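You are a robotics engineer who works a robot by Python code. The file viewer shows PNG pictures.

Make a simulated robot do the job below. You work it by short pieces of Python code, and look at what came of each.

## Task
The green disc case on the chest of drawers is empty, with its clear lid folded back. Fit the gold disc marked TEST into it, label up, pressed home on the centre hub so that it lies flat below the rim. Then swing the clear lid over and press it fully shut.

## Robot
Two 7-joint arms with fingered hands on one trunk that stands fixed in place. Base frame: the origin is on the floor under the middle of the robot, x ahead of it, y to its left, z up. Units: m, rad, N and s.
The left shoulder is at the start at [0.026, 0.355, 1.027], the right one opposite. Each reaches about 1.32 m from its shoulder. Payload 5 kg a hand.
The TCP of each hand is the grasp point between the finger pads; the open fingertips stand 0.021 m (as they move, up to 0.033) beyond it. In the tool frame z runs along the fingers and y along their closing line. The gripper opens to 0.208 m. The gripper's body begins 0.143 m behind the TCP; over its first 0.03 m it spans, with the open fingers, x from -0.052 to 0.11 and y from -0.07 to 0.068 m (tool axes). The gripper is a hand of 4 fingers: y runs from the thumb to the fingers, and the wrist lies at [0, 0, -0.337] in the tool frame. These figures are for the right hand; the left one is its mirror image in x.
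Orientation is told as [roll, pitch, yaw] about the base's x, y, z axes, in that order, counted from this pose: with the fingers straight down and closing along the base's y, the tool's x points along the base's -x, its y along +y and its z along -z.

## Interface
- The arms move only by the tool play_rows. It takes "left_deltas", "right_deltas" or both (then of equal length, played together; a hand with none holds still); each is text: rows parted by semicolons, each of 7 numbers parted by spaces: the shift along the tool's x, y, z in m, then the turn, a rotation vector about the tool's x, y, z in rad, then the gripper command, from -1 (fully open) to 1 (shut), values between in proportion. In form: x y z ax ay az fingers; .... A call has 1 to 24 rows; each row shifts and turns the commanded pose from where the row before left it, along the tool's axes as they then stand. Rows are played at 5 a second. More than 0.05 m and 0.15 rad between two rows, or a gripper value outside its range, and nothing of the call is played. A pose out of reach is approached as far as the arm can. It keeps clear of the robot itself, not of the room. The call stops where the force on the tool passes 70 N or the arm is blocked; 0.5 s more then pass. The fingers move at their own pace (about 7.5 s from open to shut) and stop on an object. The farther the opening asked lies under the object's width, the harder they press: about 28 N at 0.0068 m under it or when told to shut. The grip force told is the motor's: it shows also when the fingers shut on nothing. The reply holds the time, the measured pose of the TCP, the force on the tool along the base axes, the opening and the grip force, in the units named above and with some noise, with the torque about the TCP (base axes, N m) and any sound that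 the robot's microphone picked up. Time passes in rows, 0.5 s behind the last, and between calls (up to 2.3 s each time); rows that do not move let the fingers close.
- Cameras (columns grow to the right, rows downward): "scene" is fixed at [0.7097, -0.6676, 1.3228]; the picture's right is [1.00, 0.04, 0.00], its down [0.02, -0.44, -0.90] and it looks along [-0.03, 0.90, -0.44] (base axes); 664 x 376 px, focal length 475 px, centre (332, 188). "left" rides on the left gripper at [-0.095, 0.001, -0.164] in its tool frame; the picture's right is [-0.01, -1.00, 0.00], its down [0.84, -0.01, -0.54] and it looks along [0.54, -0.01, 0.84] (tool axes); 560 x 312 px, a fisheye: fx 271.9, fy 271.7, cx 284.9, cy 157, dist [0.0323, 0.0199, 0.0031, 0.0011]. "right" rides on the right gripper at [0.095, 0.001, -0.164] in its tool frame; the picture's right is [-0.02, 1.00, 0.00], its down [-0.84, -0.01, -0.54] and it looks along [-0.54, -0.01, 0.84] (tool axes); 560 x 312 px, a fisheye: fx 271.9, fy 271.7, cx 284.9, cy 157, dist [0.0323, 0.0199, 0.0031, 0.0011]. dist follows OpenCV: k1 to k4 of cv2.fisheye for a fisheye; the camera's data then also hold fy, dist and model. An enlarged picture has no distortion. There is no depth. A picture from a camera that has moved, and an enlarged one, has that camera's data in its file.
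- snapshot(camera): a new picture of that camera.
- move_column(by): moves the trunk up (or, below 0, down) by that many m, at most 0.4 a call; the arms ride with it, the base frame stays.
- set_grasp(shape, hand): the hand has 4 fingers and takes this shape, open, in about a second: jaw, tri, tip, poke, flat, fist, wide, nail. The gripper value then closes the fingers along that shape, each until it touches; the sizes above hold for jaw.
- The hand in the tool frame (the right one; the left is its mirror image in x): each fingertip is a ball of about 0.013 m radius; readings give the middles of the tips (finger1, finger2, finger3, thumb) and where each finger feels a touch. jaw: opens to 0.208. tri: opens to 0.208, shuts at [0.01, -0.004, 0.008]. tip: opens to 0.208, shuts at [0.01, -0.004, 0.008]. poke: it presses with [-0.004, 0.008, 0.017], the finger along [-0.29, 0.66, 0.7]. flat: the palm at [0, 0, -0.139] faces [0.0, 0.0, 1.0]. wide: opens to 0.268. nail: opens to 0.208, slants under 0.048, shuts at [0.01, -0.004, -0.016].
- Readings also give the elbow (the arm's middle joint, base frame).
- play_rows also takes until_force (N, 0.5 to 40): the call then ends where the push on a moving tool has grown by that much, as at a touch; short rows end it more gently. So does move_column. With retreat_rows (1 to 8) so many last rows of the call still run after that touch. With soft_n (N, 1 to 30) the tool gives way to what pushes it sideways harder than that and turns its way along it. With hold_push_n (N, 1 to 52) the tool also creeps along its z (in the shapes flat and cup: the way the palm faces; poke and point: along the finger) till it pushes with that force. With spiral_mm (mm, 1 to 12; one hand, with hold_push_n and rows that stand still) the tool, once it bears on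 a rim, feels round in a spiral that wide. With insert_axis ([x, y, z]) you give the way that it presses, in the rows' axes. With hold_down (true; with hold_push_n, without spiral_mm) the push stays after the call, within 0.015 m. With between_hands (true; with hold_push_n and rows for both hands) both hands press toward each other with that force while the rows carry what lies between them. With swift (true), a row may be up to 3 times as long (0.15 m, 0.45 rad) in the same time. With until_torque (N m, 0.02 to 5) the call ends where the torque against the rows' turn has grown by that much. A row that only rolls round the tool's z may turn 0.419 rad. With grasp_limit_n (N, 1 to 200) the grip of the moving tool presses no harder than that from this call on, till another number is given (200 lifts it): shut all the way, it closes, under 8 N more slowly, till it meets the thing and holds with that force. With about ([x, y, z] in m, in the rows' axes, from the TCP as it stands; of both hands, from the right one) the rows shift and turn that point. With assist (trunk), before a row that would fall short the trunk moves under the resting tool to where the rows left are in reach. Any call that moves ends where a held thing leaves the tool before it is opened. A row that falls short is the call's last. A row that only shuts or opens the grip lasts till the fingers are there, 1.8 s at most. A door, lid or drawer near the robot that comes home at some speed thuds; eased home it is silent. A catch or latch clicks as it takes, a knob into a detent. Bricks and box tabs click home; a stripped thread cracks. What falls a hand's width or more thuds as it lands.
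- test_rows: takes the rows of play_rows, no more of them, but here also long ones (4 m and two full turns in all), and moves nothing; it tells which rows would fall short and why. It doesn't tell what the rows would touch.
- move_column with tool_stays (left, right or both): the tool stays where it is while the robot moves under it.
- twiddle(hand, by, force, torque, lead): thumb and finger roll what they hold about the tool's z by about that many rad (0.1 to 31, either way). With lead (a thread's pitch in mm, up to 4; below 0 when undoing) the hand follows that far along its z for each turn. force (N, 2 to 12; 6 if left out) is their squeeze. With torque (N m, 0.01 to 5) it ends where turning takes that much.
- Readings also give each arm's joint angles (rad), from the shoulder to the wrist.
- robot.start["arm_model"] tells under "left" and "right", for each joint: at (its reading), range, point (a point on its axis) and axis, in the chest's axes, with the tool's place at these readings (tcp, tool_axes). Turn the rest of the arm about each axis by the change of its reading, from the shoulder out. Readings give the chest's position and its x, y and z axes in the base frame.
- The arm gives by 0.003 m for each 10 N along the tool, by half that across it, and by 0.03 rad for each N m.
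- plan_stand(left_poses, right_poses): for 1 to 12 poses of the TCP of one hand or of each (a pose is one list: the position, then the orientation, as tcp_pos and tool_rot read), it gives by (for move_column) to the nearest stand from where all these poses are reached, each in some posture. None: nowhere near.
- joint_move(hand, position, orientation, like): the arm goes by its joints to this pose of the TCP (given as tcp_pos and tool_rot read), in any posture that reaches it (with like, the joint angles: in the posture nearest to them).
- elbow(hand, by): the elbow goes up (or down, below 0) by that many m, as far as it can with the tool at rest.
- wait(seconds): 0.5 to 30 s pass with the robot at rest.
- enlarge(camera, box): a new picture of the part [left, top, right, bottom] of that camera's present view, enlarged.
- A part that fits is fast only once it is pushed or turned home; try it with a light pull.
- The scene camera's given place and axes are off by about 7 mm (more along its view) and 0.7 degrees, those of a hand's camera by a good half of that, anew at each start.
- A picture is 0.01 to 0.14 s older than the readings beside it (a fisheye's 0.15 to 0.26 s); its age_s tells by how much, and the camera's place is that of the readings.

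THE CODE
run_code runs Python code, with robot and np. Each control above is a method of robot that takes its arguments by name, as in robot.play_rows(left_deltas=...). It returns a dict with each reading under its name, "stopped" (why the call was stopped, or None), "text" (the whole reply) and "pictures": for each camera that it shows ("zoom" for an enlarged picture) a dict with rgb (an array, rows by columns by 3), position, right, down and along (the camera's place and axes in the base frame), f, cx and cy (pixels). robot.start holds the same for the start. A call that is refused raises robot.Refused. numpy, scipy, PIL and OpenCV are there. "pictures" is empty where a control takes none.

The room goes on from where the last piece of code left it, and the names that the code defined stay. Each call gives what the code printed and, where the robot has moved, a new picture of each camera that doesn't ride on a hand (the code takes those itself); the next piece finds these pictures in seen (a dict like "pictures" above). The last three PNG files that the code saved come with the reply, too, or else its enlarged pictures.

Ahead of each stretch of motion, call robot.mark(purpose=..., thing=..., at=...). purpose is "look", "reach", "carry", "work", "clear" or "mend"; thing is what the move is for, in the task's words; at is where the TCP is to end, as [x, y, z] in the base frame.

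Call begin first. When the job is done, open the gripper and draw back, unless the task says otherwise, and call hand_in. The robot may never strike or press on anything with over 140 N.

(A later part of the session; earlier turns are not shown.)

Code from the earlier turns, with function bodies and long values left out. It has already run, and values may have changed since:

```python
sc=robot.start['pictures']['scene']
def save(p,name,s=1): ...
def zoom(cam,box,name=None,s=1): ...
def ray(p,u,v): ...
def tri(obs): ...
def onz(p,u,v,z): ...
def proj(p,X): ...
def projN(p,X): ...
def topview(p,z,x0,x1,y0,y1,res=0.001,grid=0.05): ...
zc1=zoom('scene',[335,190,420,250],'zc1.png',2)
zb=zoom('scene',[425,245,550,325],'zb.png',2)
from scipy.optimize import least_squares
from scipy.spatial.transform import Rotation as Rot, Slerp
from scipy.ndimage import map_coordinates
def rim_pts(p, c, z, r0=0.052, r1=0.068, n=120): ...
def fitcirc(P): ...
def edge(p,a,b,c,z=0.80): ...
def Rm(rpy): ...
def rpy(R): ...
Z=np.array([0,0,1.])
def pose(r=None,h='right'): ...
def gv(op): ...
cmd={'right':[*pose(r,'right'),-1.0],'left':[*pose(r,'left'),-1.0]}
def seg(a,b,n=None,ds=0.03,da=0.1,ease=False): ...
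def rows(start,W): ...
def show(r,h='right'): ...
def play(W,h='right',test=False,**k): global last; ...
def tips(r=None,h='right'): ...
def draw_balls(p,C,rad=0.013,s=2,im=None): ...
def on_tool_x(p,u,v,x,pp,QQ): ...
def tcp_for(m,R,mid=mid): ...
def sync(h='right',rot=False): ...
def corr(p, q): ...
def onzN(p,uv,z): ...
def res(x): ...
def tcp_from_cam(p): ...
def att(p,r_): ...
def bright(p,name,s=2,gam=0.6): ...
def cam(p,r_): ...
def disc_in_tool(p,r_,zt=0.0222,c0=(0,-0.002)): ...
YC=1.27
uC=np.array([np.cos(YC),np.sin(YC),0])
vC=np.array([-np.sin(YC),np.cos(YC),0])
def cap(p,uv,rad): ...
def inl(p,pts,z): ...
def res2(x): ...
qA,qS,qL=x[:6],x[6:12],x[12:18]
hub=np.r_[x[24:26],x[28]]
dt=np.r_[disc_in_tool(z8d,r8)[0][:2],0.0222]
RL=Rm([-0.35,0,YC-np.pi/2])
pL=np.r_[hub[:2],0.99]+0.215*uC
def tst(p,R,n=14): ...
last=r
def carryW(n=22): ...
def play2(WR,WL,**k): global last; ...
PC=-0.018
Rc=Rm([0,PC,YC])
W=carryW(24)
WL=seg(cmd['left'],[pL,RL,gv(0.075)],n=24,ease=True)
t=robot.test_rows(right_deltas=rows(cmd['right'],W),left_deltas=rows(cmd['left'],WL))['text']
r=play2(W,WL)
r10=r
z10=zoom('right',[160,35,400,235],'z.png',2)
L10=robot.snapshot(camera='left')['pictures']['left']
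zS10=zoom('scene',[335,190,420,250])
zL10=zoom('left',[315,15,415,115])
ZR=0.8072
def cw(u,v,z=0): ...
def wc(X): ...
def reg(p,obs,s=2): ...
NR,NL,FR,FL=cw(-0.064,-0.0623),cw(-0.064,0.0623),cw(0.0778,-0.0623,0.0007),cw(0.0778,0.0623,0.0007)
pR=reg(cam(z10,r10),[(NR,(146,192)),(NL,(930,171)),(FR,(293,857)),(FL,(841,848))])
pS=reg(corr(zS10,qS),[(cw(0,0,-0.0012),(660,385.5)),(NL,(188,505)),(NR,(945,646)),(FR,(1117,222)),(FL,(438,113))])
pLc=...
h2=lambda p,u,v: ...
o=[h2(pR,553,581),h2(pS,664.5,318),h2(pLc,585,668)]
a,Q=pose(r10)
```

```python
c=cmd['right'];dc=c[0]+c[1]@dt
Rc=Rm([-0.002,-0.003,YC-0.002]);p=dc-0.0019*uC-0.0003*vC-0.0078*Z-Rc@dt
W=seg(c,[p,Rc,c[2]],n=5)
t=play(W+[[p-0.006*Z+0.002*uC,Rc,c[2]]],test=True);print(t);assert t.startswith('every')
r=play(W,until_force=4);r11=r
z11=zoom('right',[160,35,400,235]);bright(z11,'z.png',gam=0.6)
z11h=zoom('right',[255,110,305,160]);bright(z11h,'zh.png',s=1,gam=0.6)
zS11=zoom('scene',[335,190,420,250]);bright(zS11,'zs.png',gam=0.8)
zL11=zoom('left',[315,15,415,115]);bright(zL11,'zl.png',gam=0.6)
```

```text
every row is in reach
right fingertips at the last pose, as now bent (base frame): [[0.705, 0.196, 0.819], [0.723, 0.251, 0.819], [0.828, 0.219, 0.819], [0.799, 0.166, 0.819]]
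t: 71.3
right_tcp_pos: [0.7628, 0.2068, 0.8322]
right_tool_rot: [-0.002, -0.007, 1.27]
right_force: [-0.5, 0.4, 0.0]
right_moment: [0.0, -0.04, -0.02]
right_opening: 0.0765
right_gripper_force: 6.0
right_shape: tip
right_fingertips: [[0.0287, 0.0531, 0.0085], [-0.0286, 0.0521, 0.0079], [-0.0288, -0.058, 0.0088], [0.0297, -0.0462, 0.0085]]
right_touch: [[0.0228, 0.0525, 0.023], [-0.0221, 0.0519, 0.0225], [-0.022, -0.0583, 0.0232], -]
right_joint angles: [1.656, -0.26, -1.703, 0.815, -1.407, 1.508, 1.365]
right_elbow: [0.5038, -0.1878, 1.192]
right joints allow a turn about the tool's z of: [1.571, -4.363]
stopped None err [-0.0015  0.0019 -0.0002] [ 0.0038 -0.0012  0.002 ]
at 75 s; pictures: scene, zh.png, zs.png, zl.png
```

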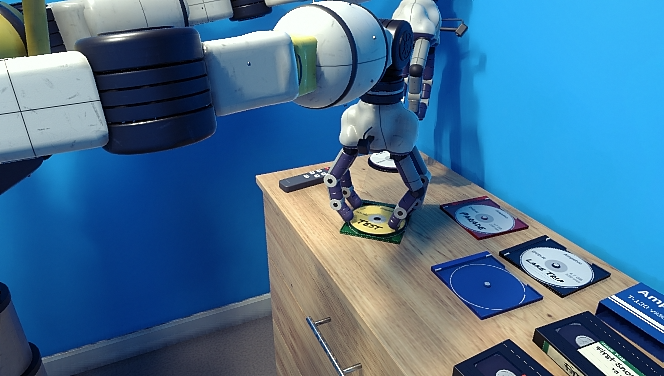

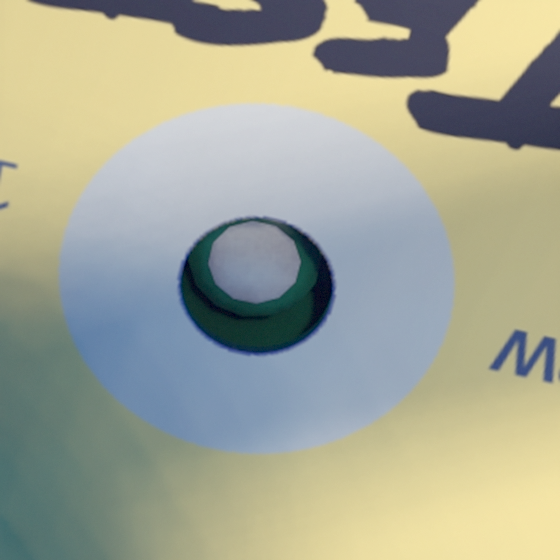

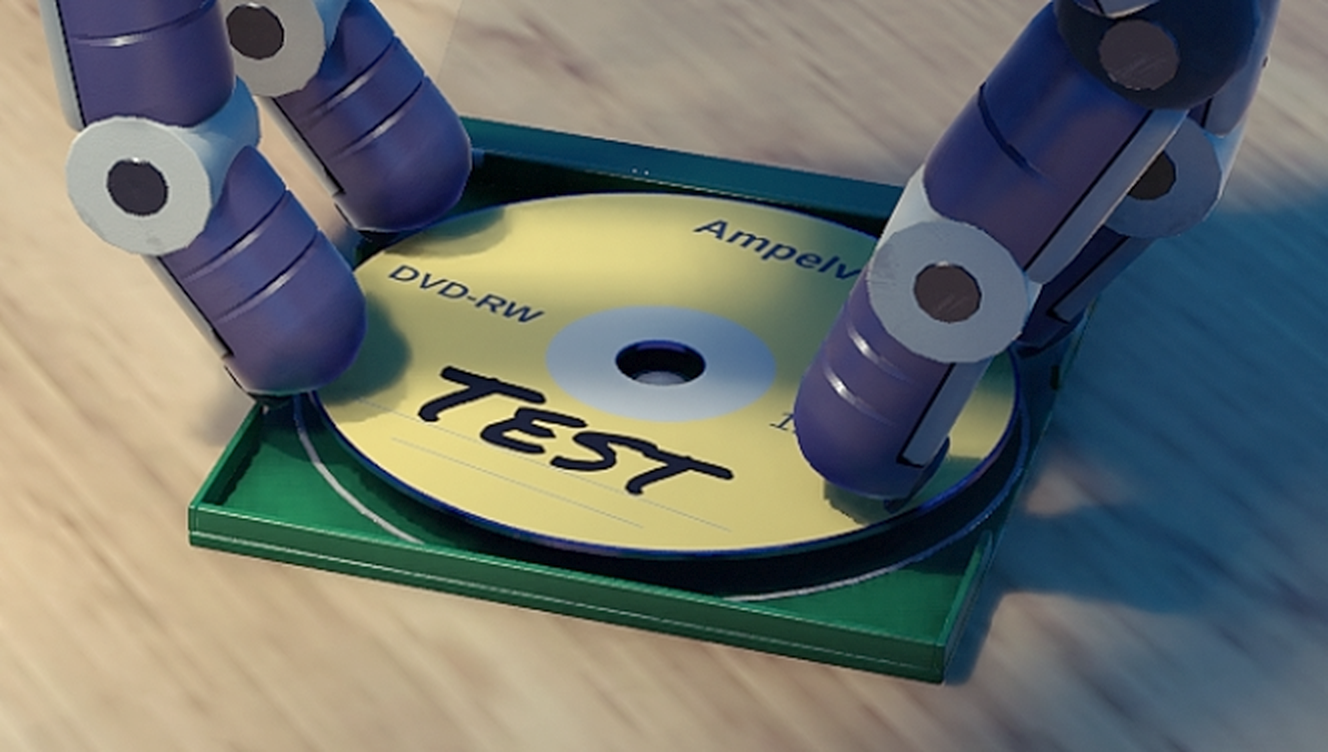

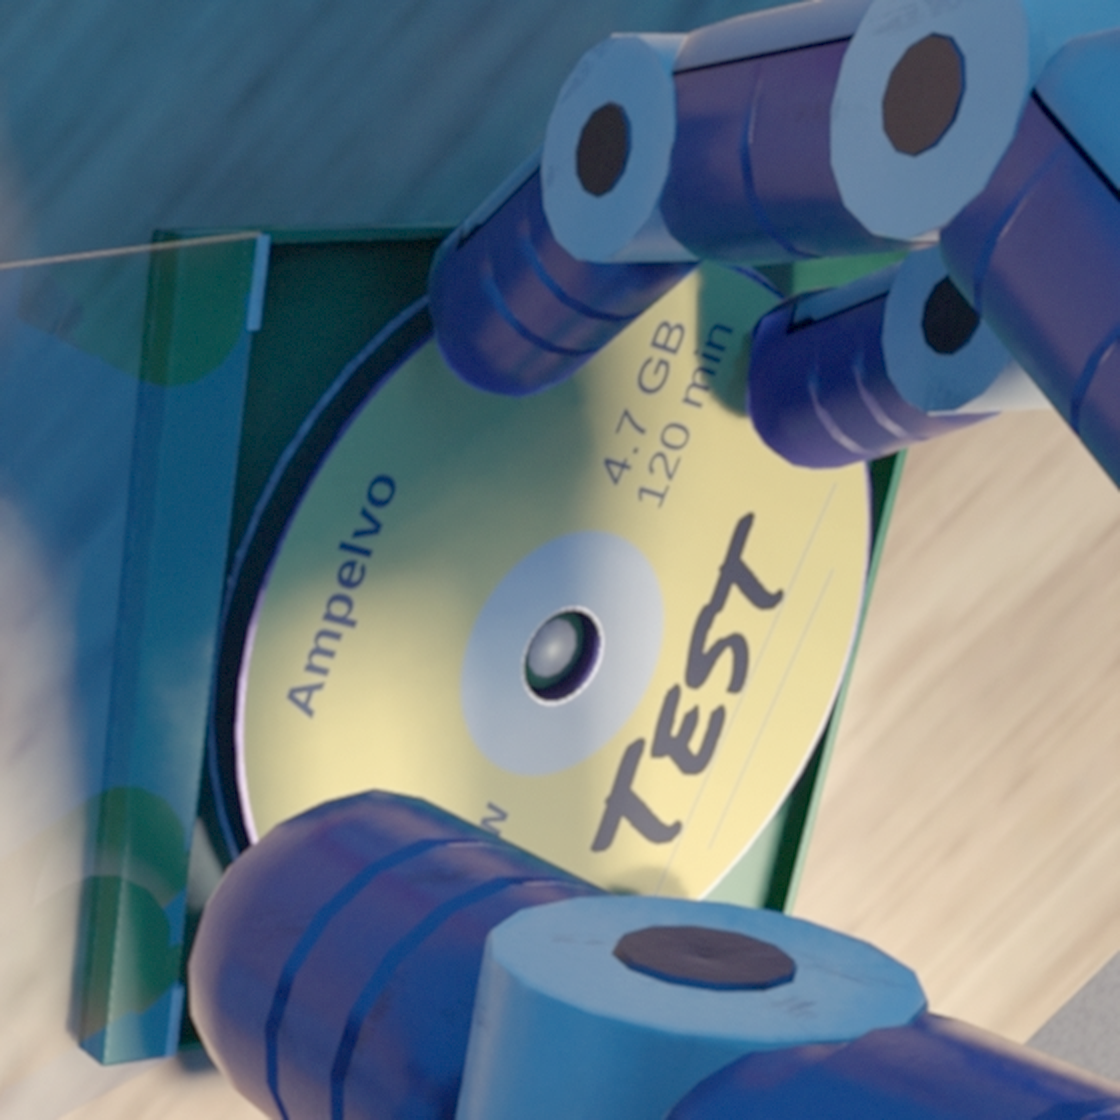

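```python
HB=cw(0,0,-0.0012)
print('hub in left pred',proj(pLc,HB)*2+.5)
pRh=reg(cam(z11h,r11),[(HB,(255,262))],s=1)
pL2=reg(pLc,[(HB,(553,652))])
for pl in (pLc,pL2):
    o=[(pRh,257,285.5),h2(pS,660.5,362.5),h2(pl,563,656)]
    for oo in (o,[o[0],o[2]],o[1:],o[:2]):
        X,e=tri(oo);print(wc(X),e)
a,Q=pose(r11);print(wc(a+Q@dt))
```

```text
hub in left pred [548.3392 649.3601]
reg [-0.0014  0.0008  0.     -0.0002 -0.0003 -0.    ] [-0.  0.]
reg [-0.0006 -0.0004  0.0001  0.0001 -0.0003 -0.0001] [-0. -0.]
[0.0003 0.0002 0.0031] [0.0001, 0.0, 0.0001]
[0.0003 0.0002 0.0031] [0.0001, 0.0001]
[0.0002 0.0002 0.0031] [0.0001, 0.0001]
[0.0004 0.0003 0.0031] [0.0, 0.0]
[0.0007 0.0002 0.0026] [0.0002, 0.0003, 0.0004]
[0.0007 0.0001 0.0023] [0.0002, 0.0002]
[0.0009 0.0001 0.0027] [0.0004, 0.0004]
[0.0004 0.0003 0.0031] [0.0, 0.0]
[-0.0005  0.0017  0.0028]
at 75 s; pictures: none, as the robot has not moved
```

```python
c=cmd['right'];p=c[0]-0.0004*uC-0.0002*vC
W=seg(c,[p-0.001*Z,Rc,c[2]],n=2);W+=seg(W[-1],[p-0.0065*Z,Rc,c[2]],n=11)
r=play(W,until_force=2.5);r12=r
a,Q=pose(r12);print(wc(a+Q@dt))
z12h=zoom('right',[255,110,305,160]);bright(z12h,'zh.png',s=1,gam=0.6)
zS12=zoom('scene',[335,190,420,250]);bright(zS12,'zs.png',gam=0.8)
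zL12=zoom('left',[315,15,415,115]);bright(zL12,'zl.png',gam=0.6)
```

```text
t: 79.7
right_tcp_pos: [0.7652, 0.2075, 0.828]
right_tool_rot: [0.0, -0.007, 1.27]
right_force: [-0.5, 0.0, 0.2]
right_moment: [-0.04, -0.04, -0.02]
right_opening: 0.0765
right_gripper_force: 6.1
right_shape: tip
right_fingertips: [[0.0287, 0.0531, 0.0085], [-0.0286, 0.0521, 0.0079], [-0.0288, -0.058, 0.0088], [0.0297, -0.0462, 0.0085]]
right_touch: [[0.0222, 0.0526, 0.0221], [-0.0221, 0.0518, 0.0237], [-0.0232, -0.0595, 0.0234], -]
right_joint angles: [1.649, -0.262, -1.707, 0.81, -1.408, 1.504, 1.361]
right_elbow: [0.501, -0.1862, 1.1844]
right joints allow a turn about the tool's z of: [1.571, -4.363]
stopped None err [0.0008 0.003  0.0021] [0.0044 0.0007 0.002 ]
[ 0.0009 -0.0003 -0.0014]
at 82 s; pictures: scene, zh.png, zs.png, zl.png
```

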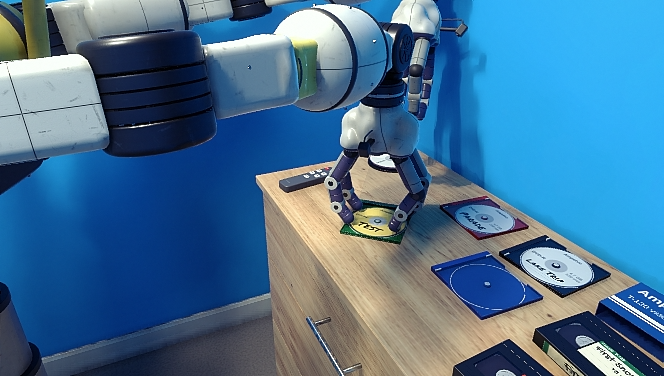

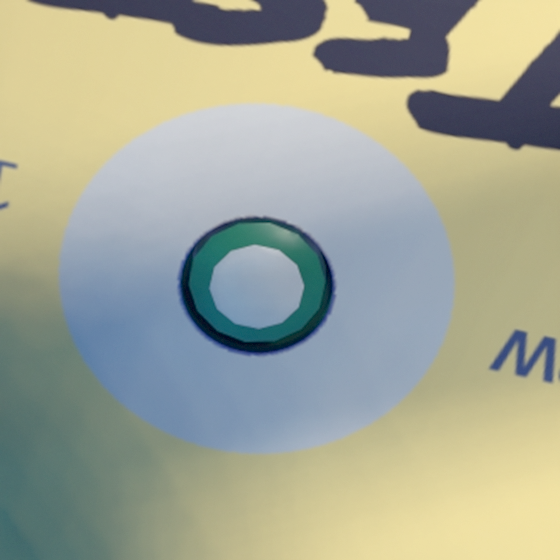

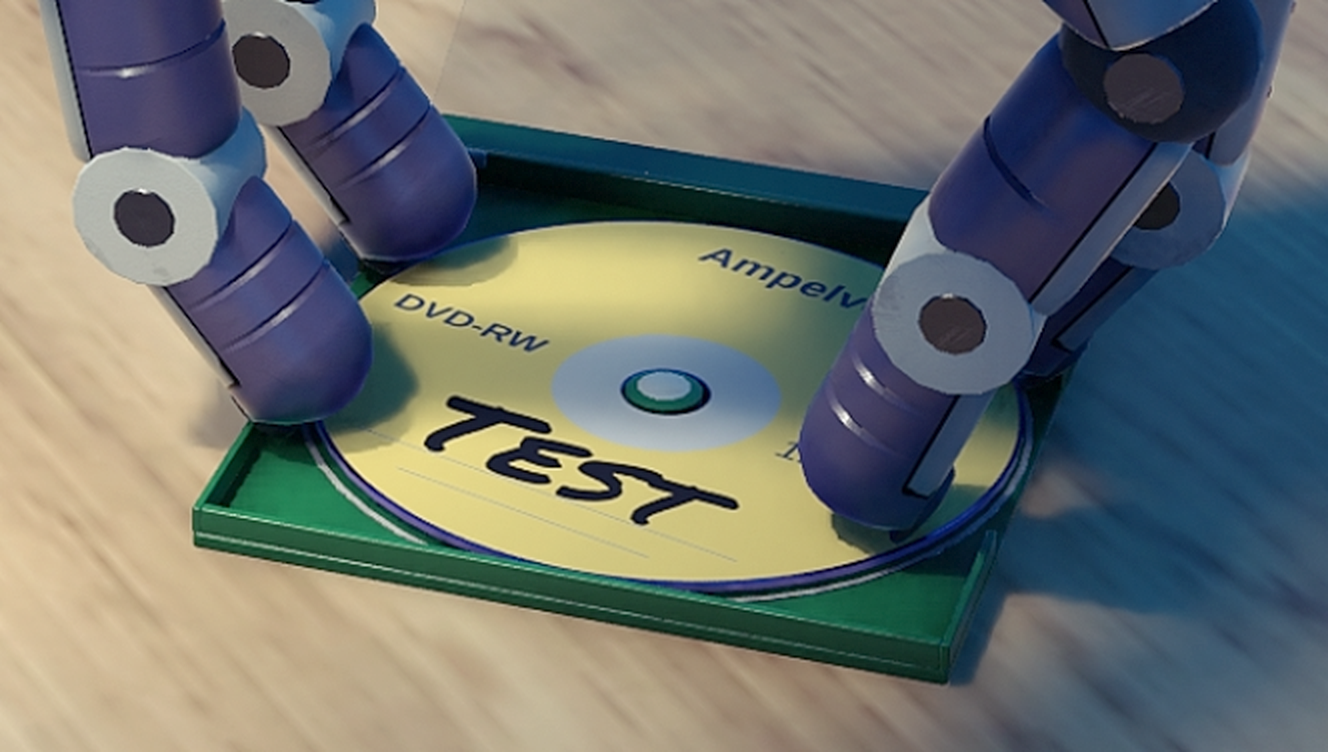

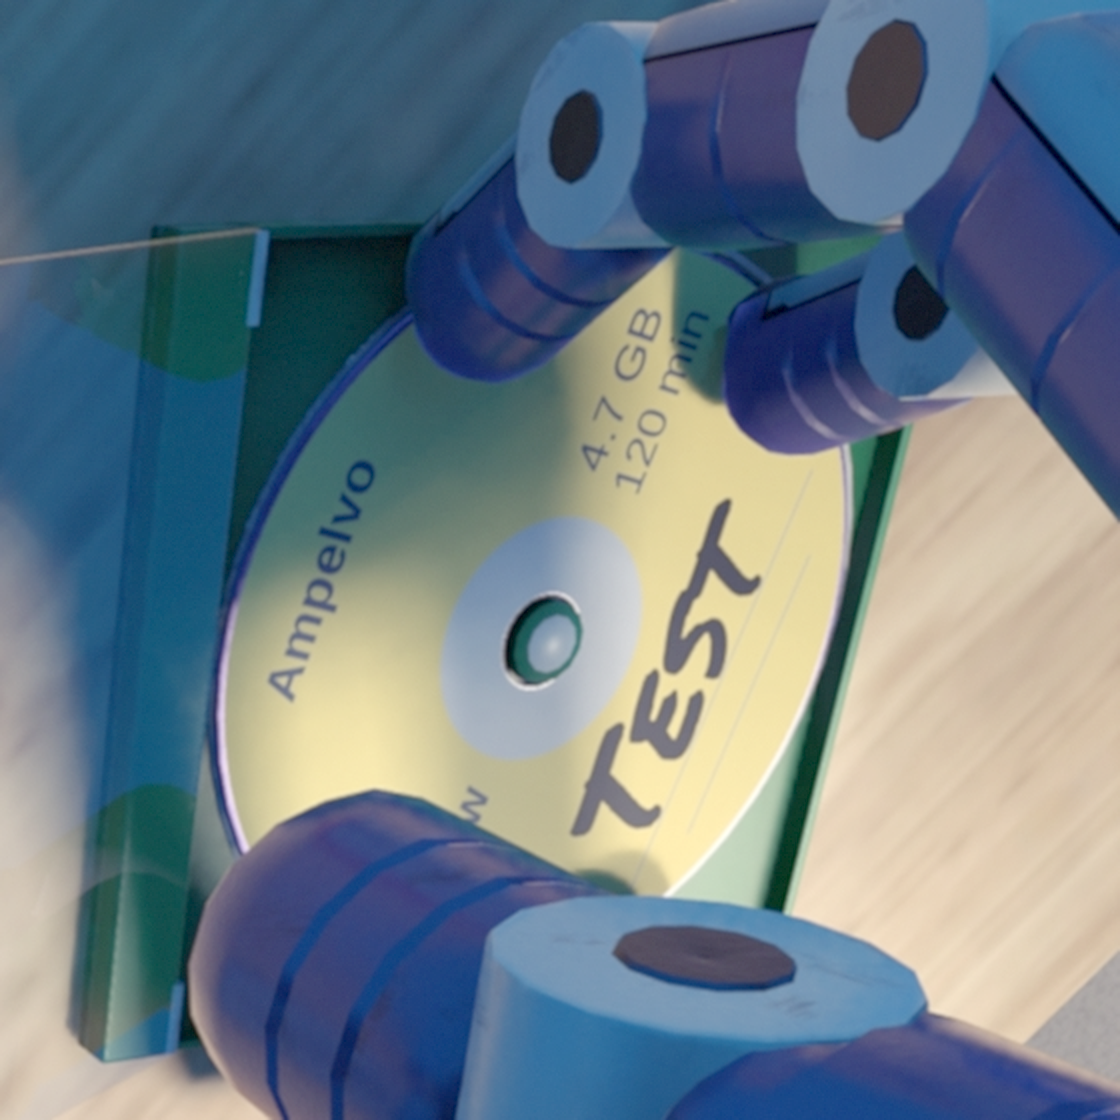

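```python
robot.mark(purpose='clear',thing='gold disc marked TEST',at=[0.767,0.207,0.835])
c=cmd['right'];p=c[0];g=gv(0.090)
W=[[p,Rc,g],[p-0.0015*vC+0.0005*Z,Rc,g],[p-0.002*vC+0.002*Z,Rc,g],[p-0.002*vC+0.005*Z,Rc,g],[p-0.002*vC+0.009*Z,Rc,g]]
r=play(W);r13=r
print(wc(tips()))
z13h=zoom('right',[240,95,320,175]);bright(z13h,'zh.png',s=1,gam=0.6)
zS13=zoom('scene',[335,190,420,250]);bright(zS13,'zs.png',gam=0.8)
```

```text
t: 84.5
right_tcp_pos: [0.7656, 0.2059, 0.8357]
right_tool_rot: [-0.002, -0.007, 1.27]
right_force: [-0.3, 0.0, -0.6]
right_moment: [-0.03, 0.0, -0.01]
right_opening: 0.0909
right_gripper_force: 0.0
right_shape: tip
right_fingertips: [[0.0286, 0.0582, 0.0079], [-0.0291, 0.0586, 0.0082], [-0.029, -0.0586, 0.0074], [0.0287, -0.0575, 0.009]]
right_joint angles: [1.658, -0.26, -1.702, 0.81, -1.405, 1.511, 1.36]
right_elbow: [0.502, -0.1898, 1.1911]
right joints allow a turn about the tool's z of: [1.571, -4.363]
stopped None err [-0.0007  0.002   0.0008] [ 0.0038 -0.0012  0.002 ]
[[-0.0278  0.0598  0.0203]
 [ 0.0299  0.0602  0.0204]
 [ 0.0298 -0.057   0.0214]
 [-0.0279 -0.0559  0.0194]]
at 85 s; pictures: scene, zh.png, zs.png
```

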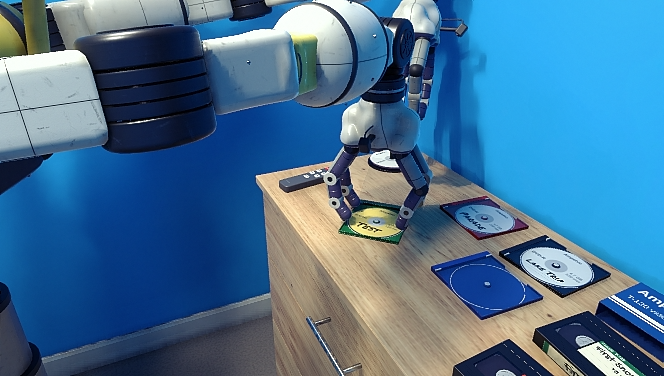

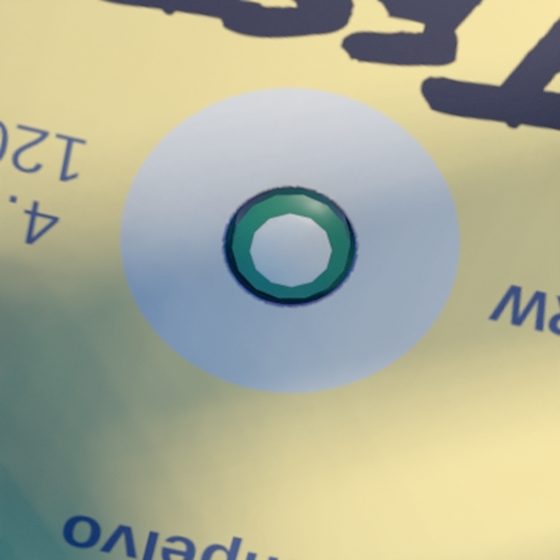

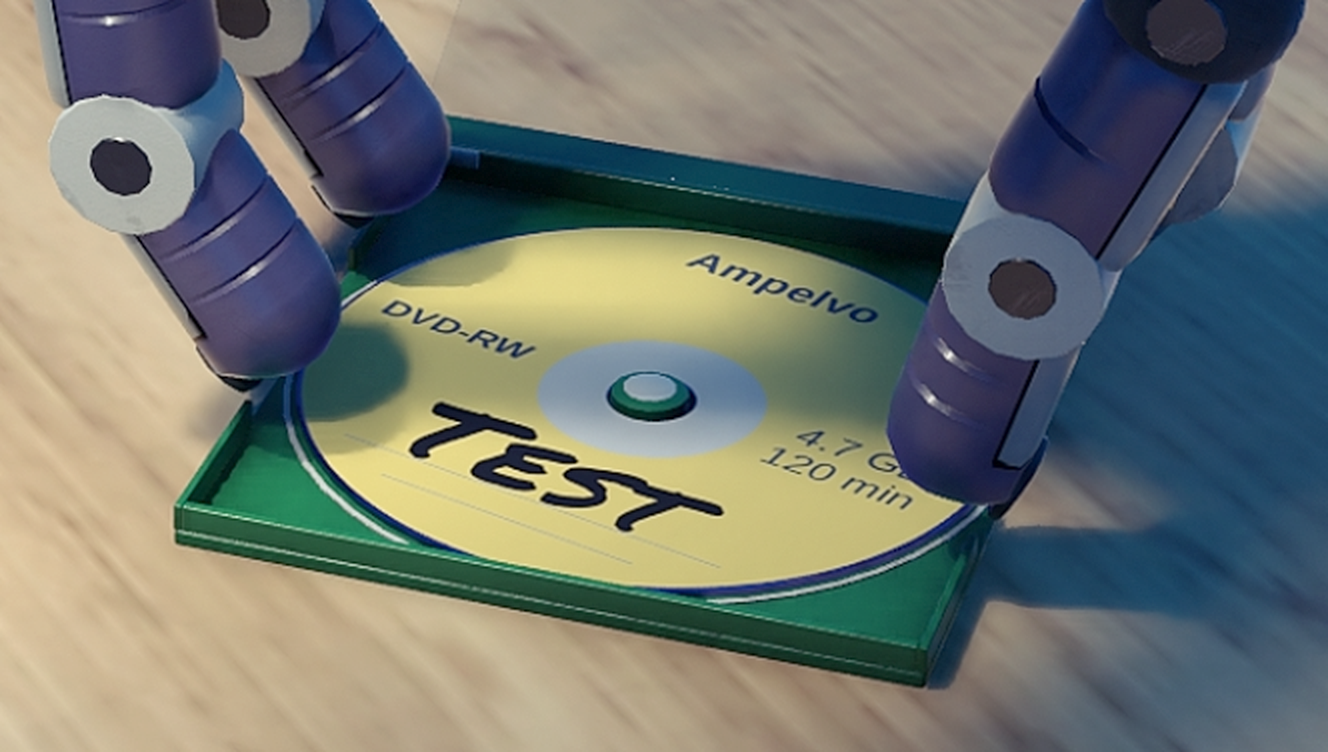

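```python
hub2=onz(pS,650/2-.25,387/2-.25,HB[2]);print(wc(hub2))
Rp=Rm([0,-0.035,YC]);pin=np.array([0.010,-0.004,0.0235])
pt=np.r_[hub2[:2],ZR+0.008]-Rp@pin
robot.mark(purpose='work',thing='gold disc marked TEST, pressed home on the centre hub',at=list(pt-0.011*Z))
c=cmd['right']
W=seg(c,[pt,Rp,gv(0.014)],n=15)
t=play(W+[[pt-0.014*Z,Rp,gv(0.014)]],test=True);print(t);assert t.startswith('every')
r=play(W,grasp_limit_n=200);r14=r
print(wc(tips()))
z14=zoom('right',[160,35,400,235]);bright(z14,'z.png',s=2,gam=0.7)
zS14=zoom('scene',[335,190,420,250]);bright(zS14,'zs.png',gam=0.8)
zk=zoom('scene',[515,240,595,295]);bright(zk,'zk.png',gam=0.7)
```

```text
[-0.001   0.0016 -0.0012]
every row is in reach
right fingertips at the last pose, as now bent (base frame): [[0.699, 0.205, 0.818], [0.717, 0.26, 0.82], [0.828, 0.226, 0.82], [0.811, 0.171, 0.817]]
t: 88.0
right_tcp_pos: [0.764, 0.215, 0.8406]
right_tool_rot: [0.0, -0.033, 1.271]
right_force: [0.1, -0.2, 0.2]
right_moment: [-0.01, 0.0, -0.02]
right_opening: 0.0156
right_gripper_force: 8.6
right_shape: tip
right_fingertips: [[0.0291, 0.0129, 0.0047], [-0.0287, 0.0123, 0.005], [-0.0293, -0.0141, 0.005], [0.0293, -0.016, 0.0061]]
right_joint angles: [1.66, -0.255, -1.691, 0.824, -1.405, 1.492, 1.37]
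right_elbow: [0.5043, -0.1924, 1.1924]
right joints allow a turn about the tool's z of: [1.571, -4.363]
stopped None err [-0.      0.0008  0.0016] [-0.0019  0.0006  0.001 ]
[[-0.02    0.0187  0.0277]
 [ 0.0378  0.0182  0.0293]
 [ 0.0384 -0.0082  0.0294]
 [-0.0201 -0.0102  0.0263]]
at 88 s; pictures: scene, z.png, zs.png, zk.png
```

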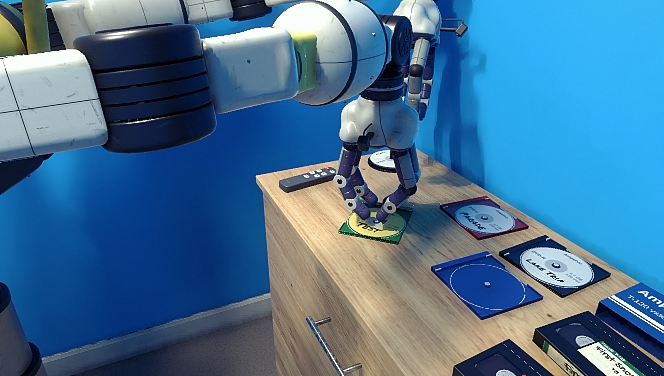

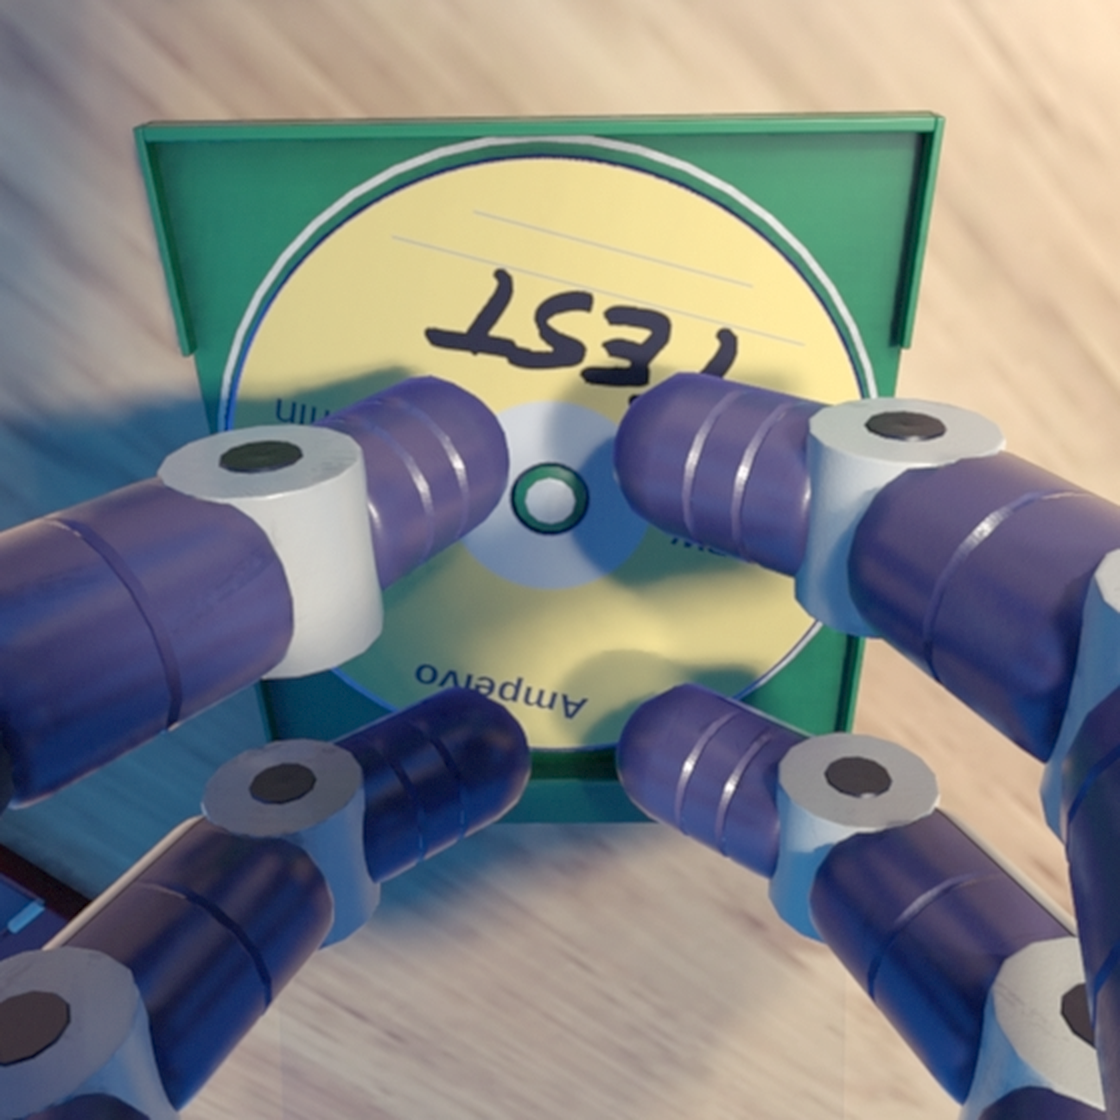

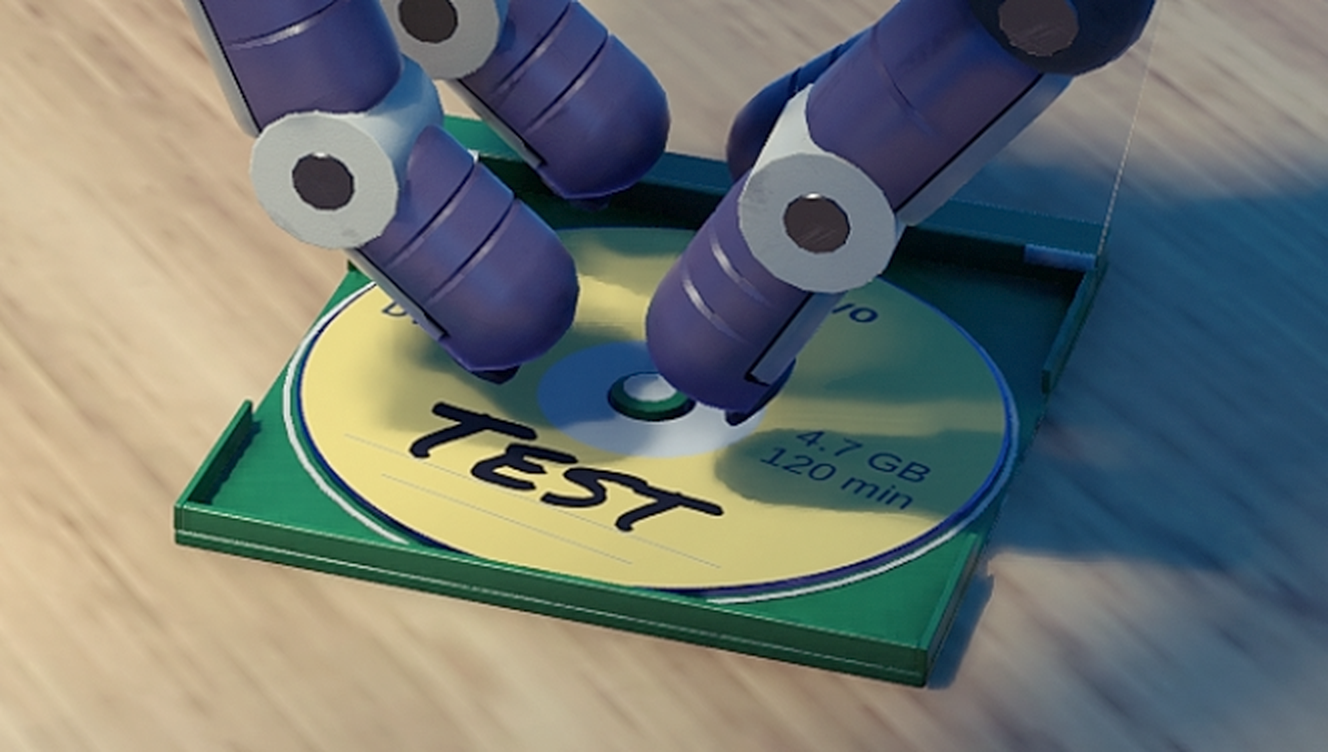

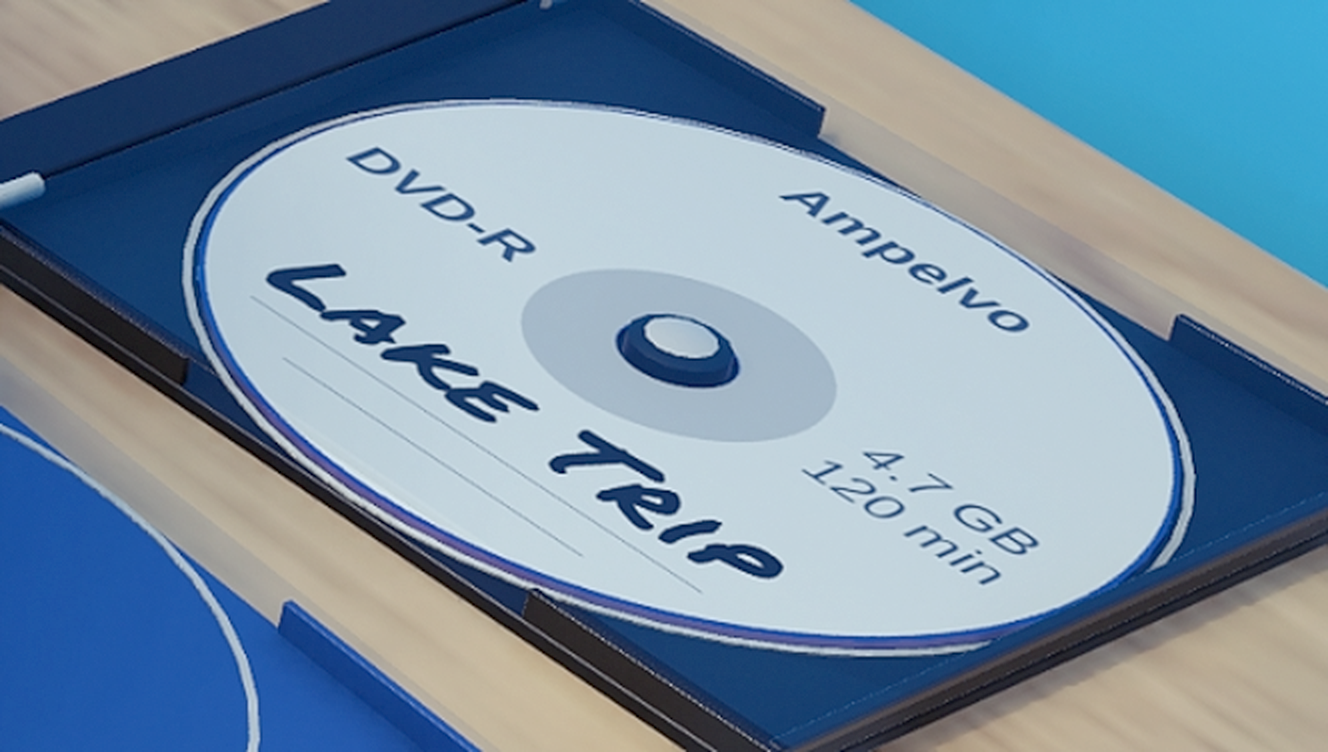

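```python
c=cmd['right'];g=gv(0.016)
Rp=Rm([-0.002,-0.003,YC]);pt=np.r_[hub2[:2],ZR+0.0235]-0.0008*uC
W=seg(c,[pt,Rp,g],n=4);W+=seg(W[-1],[pt-0.010*Z,Rp,g],n=14)
t=play(W,test=True);print(t);assert t.startswith('every')
r=play(W,until_force=6);r15=r
print(wc(tips()))
sync();c=cmd['right']
r=play([c]*7,hold_push_n=16);r16=r
print(wc(tips()))
z16h=zoom('right',[240,95,320,175]);bright(z16h,'zh.png',s=1,gam=0.6)
zS16=zoom('scene',[335,190,420,250]);bright(zS16,'zs.png',gam=0.8)
```

```text
every row is in reach
right fingertips at the last pose, as now bent (base frame): [[0.745, 0.18, 0.817], [0.762, 0.236, 0.818], [0.786, 0.228, 0.818], [0.772, 0.172, 0.816]]
t: 91.8
right_tcp_pos: [0.7653, 0.2045, 0.8284]
right_tool_rot: [-0.003, -0.005, 1.271]
right_force: [0.2, 0.2, 1.4]
right_moment: [-0.05, 0.01, 0.0]
right_opening: 0.0163
right_gripper_force: 0.0
right_shape: tip
right_fingertips: [[0.0294, 0.02, 0.008], [-0.0294, 0.0216, 0.0085], [-0.0295, -0.0208, 0.008], [0.0294, -0.0207, 0.0077]]
right_touch: [[0.0339, 0.0178, 0.0226], -, -, -]
right_joint angles: [1.651, -0.258, -1.707, 0.815, -1.41, 1.504, 1.363]
right_elbow: [0.5036, -0.1901, 1.1871]
right joints allow a turn about the tool's z of: [1.571, -4.363]
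stopped in row 16 (right hand): the force on the tool changed by as much as was asked; the commanded pose now lies on the row's line, as far along as the tool got
stopped stopped in row 16 (right hand): the force on the tool changed by as much as was asked; the commanded pose now lies on the row's line, as far along as the tool got err [0.0004 0.001  0.0077] [ 0.0016 -0.0015  0.001 ]
[[-0.0301  0.0214  0.013 ]
 [ 0.0287  0.0231  0.0128]
 [ 0.0288 -0.0193  0.0134]
 [-0.0301 -0.0193  0.0134]]
t: 93.6
right_tcp_pos: [0.7653, 0.2046, 0.8281]
right_tool_rot: [-0.003, -0.005, 1.271]
right_force: [-0.5, -0.6, 18.5]
right_mean force: [-0.04, -0.03, 14.0]
right_moment: [-0.24, 0.27, 0.07]
right_opening: 0.0144
right_gripper_force: 0.0
right_shape: tip
right_fingertips: [[0.0294, 0.02, 0.008], [-0.0288, 0.02, 0.0081], [-0.0287, -0.0197, 0.0091], [0.03, -0.0193, 0.0076]]
right_touch: [[0.0328, 0.0176, 0.0229], [-0.026, 0.0185, 0.0229], [-0.0239, -0.0181, 0.0241], [0.0324, -0.0233, 0.0232]]
right_joint angles: [1.649, -0.26, -1.707, 0.813, -1.412, 1.503, 1.363]
right_elbow: [0.5035, -0.1891, 1.185]
right joints allow a turn about the tool's z of: [1.571, -4.363]
stopped None err [ 0.      0.0001 -0.0003] [ 0.0016 -0.0015  0.001 ]
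[[-0.03    0.0215  0.0127]
 [ 0.0282  0.0215  0.0129]
 [ 0.0281 -0.0182  0.012 ]
 [-0.0306 -0.0178  0.0132]]
at 94 s; pictures: scene, zh.png, zs.png
```

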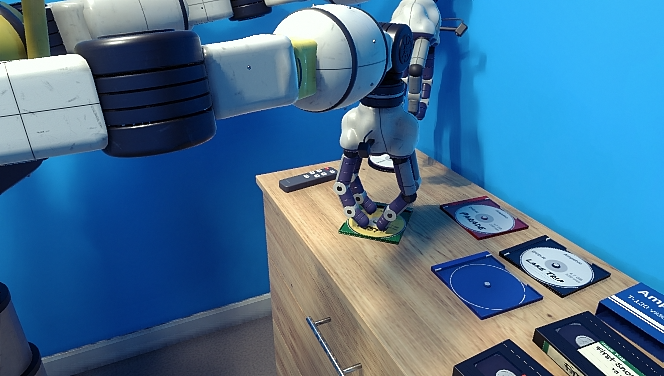

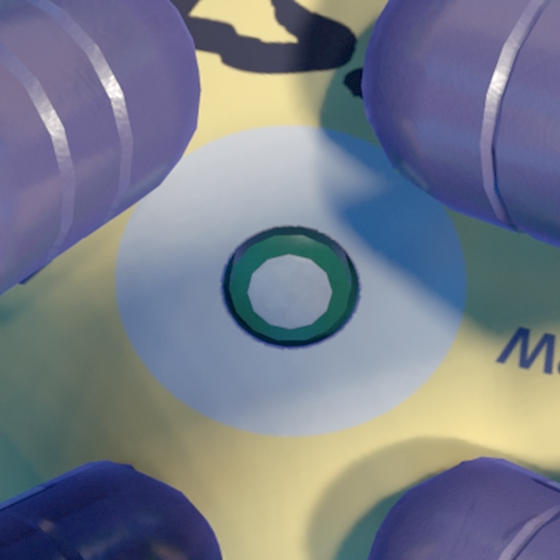

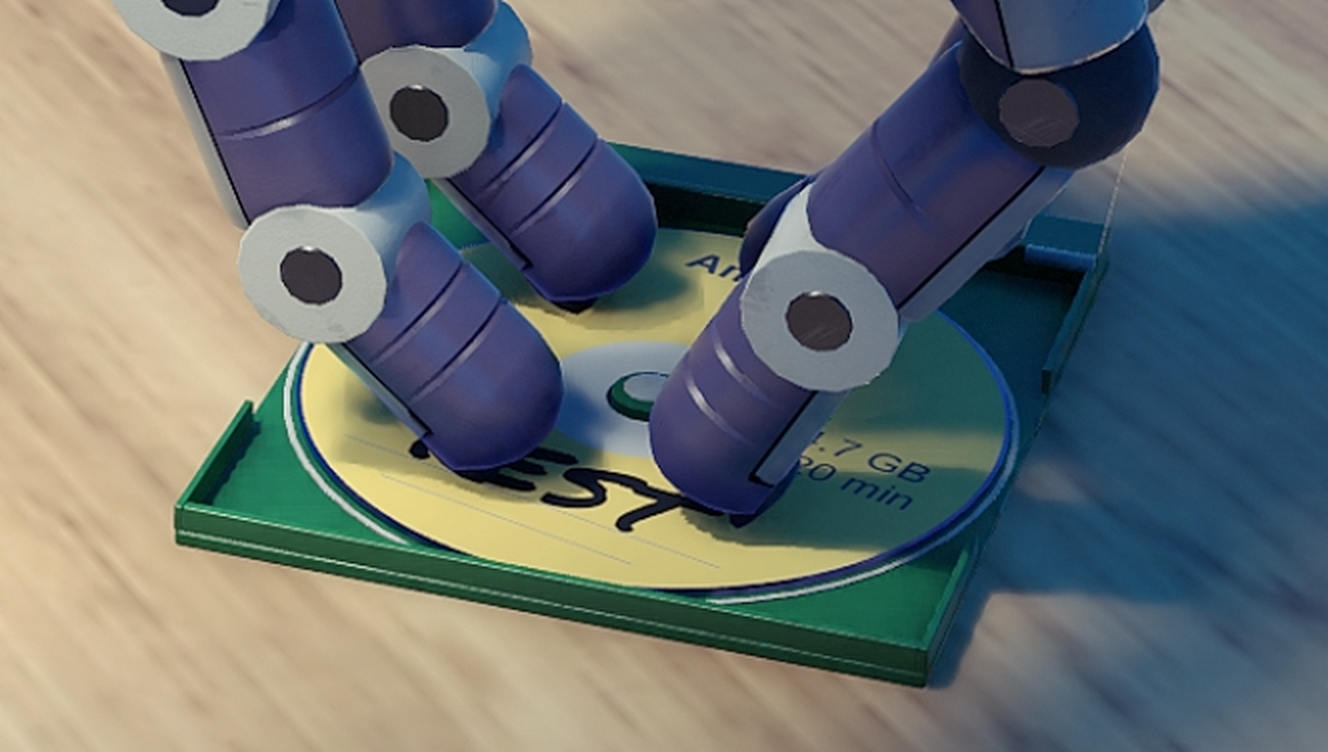

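```python
from scipy.ndimage import gaussian_filter1d
def radial(p,c,z,r0,r1,mode,ch=0,n=180):
    im=np.asarray(p['rgb']).astype(float)[...,ch];out=[]
    for a in np.linspace(0,2*np.pi,n,endpoint=False):
        rr=np.linspace(r0,r1,200);uv=projN(p,np.stack([c[0]+rr*np.cos(a),c[1]+rr*np.sin(a),np.full_like(rr,z)],-1))
        v=map_coordinates(im,[uv[:,1],uv[:,0]],order=1)
        if mode=='peak': g=gaussian_filter1d(v,8)
        else: g=mode*gaussian_filter1d(v,5,order=1)
        out.append(uv[np.argmax(g)])
    return np.array(out)
def centre(p,c,z,r0,r1,mode,ch=0):
    for _ in range(2):
        q,e=fitcirc(onzN(p,radial(p,c,z,r0,r1,mode,ch),z));c=q[:2]
    return q,e
def fitcirc(P):
    f=lambda q:np.hypot(P[:,0]-q[0],P[:,1]-q[1])-q[2]
    m=P.mean(0);s=least_squares(f,[m[0],m[1],np.median(np.hypot(P[:,0]-m[0],P[:,1]-m[1]))],loss='cauchy',f_scale=0.0002,x_scale=0.001);return s.x,np.median(abs(s.fun))
def depth(p,ca,cb,z):
    d=np.r_[ca[:2],z]-p['position'];h=d[:2]/np.linalg.norm(d[:2]);tan=-d[2]/np.linalg.norm(d[:2]);e=cb[:2]-ca[:2]
    return round(-e@h*tan*1000,2),round((h[0]*e[1]-h[1]*e[0])*1000,2)
z=HB[2]
zP=zoom('scene',[445,190,525,245])
for nm,p,uv,kind in (('empty green',zc1,(330,192.5),'ring'),('blue',zb,(330.5,181),'ring'),('test',zS13,(325,193.5),'disc'),('lake',zk,(340,168),'disc'),('parade',zP,proj(zP,onz(sc,484,217.3,z)),'disc')):
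    p=corr(p,qS);c=onz(p,*uv,z);ca,e=centre(p,c,z,0.003,0.0065,-1)
    cb,e2=centre(p,onz(p,uv[0],uv[1]+10,z),z,0.055,0.066,'peak') if kind=='ring' else centre(p,onz(p,uv[0],uv[1]+6,z),z,0.016,0.023,1)
    print(nm,ca,e,cb,e2,depth(p,ca,cb,z))
bright(zP,'zp.png',gam=0.8)
for r_ in (r11,r12,r13,r14,r15,r16): print([k for k in r_ if not k.startswith(('left','right','chest'))])
```

```text
empty green [0.767  0.2046 0.0045] 5.414185567706323e-05 [0.7666 0.1984 0.0605] 0.00023992983969640946 (np.float64(3.69), np.float64(0.01))
blue [0.9466 0.0005 0.0045] 6.15569706777664e-05 [ 0.9449 -0.0041  0.0606] 0.00020910906654423786 (np.float64(3.6), np.float64(0.02))
test [0.7652 0.204  0.0045] 5.951533371319467e-05 [0.7654 0.2005 0.0191] 8.3807525992078e-05 (np.float64(2.08), np.float64(-0.39))
lake [1.0845 0.0594 0.0045] 4.989643533287718e-05 [1.0826 0.0557 0.0191] 6.029911115340569e-05 (np.float64(2.61), np.float64(-0.01))
parade [0.9956 0.2252 0.006 ] 0.00033100557611650573 [0.995  0.2224 0.0191] 6.91424156063717e-05 (np.float64(1.6), np.float64(-0.27))
['stopped', 'text', 't', 'trunk travel left (down, up)', 'pictures']
['stopped', 'text', 't', 'trunk travel left (down, up)', 'pictures']
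['stopped', 'text', 't', 'trunk travel left (down, up)', 'pictures']
['stopped', 'text', 't', 'trunk travel left (down, up)', 'pictures']
['stopped', 'text', 't', 'trunk travel left (down, up)', 'stopped in row 16 (right hand)', 'pictures']
['stopped', 'text', 't', 'trunk travel left (down, up)', 'pictures']
at 94 s; pictures: zp.png
```

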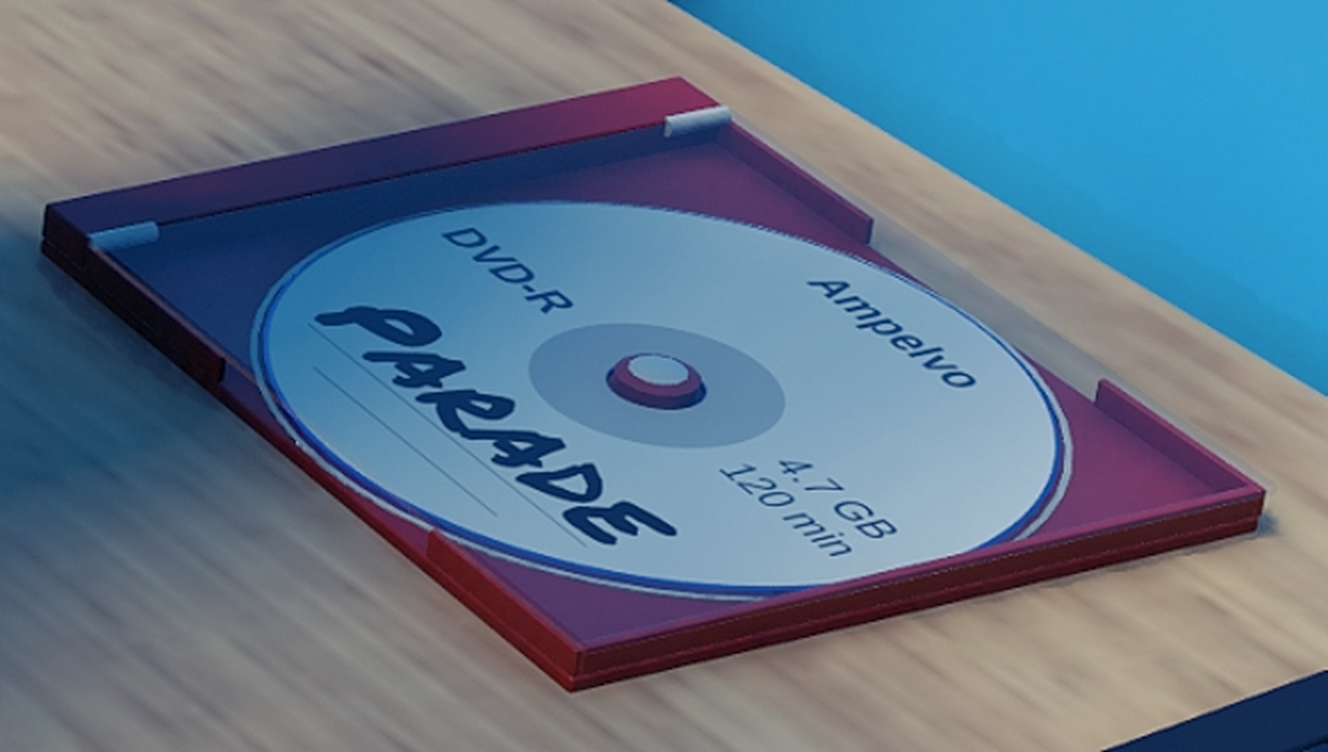

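```python
zL16=zoom('left',[345,45,395,95]);bright(zL16,'zl.png',gam=0.6)
z16k=zoom('right',[258,112,306,160]);bright(z16k,'zh.png',gam=0.7)
z=HB[2];E=[]
def off(p,c):
    ca,e=centre(p,c,z,0.0032,0.0058,-1)
    d=np.r_[ca[:2],z]-p['position'];k=d[:2]/-d[2]
    cb,e2=centre(p,ca[:2]-k*0.0022,z,0.017,0.0215,1);print(ca,e,cb,e2);return cb[:2]-ca[:2],k
p=corr(zS13,qS);E.append(off(p,onz(p,325,193.5,z)))
p=cam(z16k,r16);E.append(off(p,onz(cam(z16h,r16),290,292,z)))
p=cam(z13h,r13);E.append(off(p,onz(p,291,250,z)))
def solve(E):
    A=np.vstack([np.c_[np.eye(2),-k] for e,k in E]);b=np.concatenate([e for e,k in E]);x=np.linalg.lstsq(A,b,rcond=None)[0];print('dx dy depth mm',x*1000,(A@x-b)*1000)
solve(E)
```

```text
[0.7652 0.204  0.0045] 6.255565173151657e-05 [0.7654 0.2005 0.0191] 9.209060801473011e-05
[0.7647 0.2041 0.0045] 3.817845877596279e-05 [0.7645 0.2037 0.0192] 3.493729540826086e-05
[0.7646 0.2043 0.0045] 4.35527833323561e-05 [0.7646 0.2039 0.0191] 2.36605316550325e-05
dx dy depth mm [0.3892 0.9115 2.6475] [-0.0513 -0.0039  0.1098 -0.0206 -0.0586  0.0245]
at 94 s; pictures: zl.png, zh.png
```

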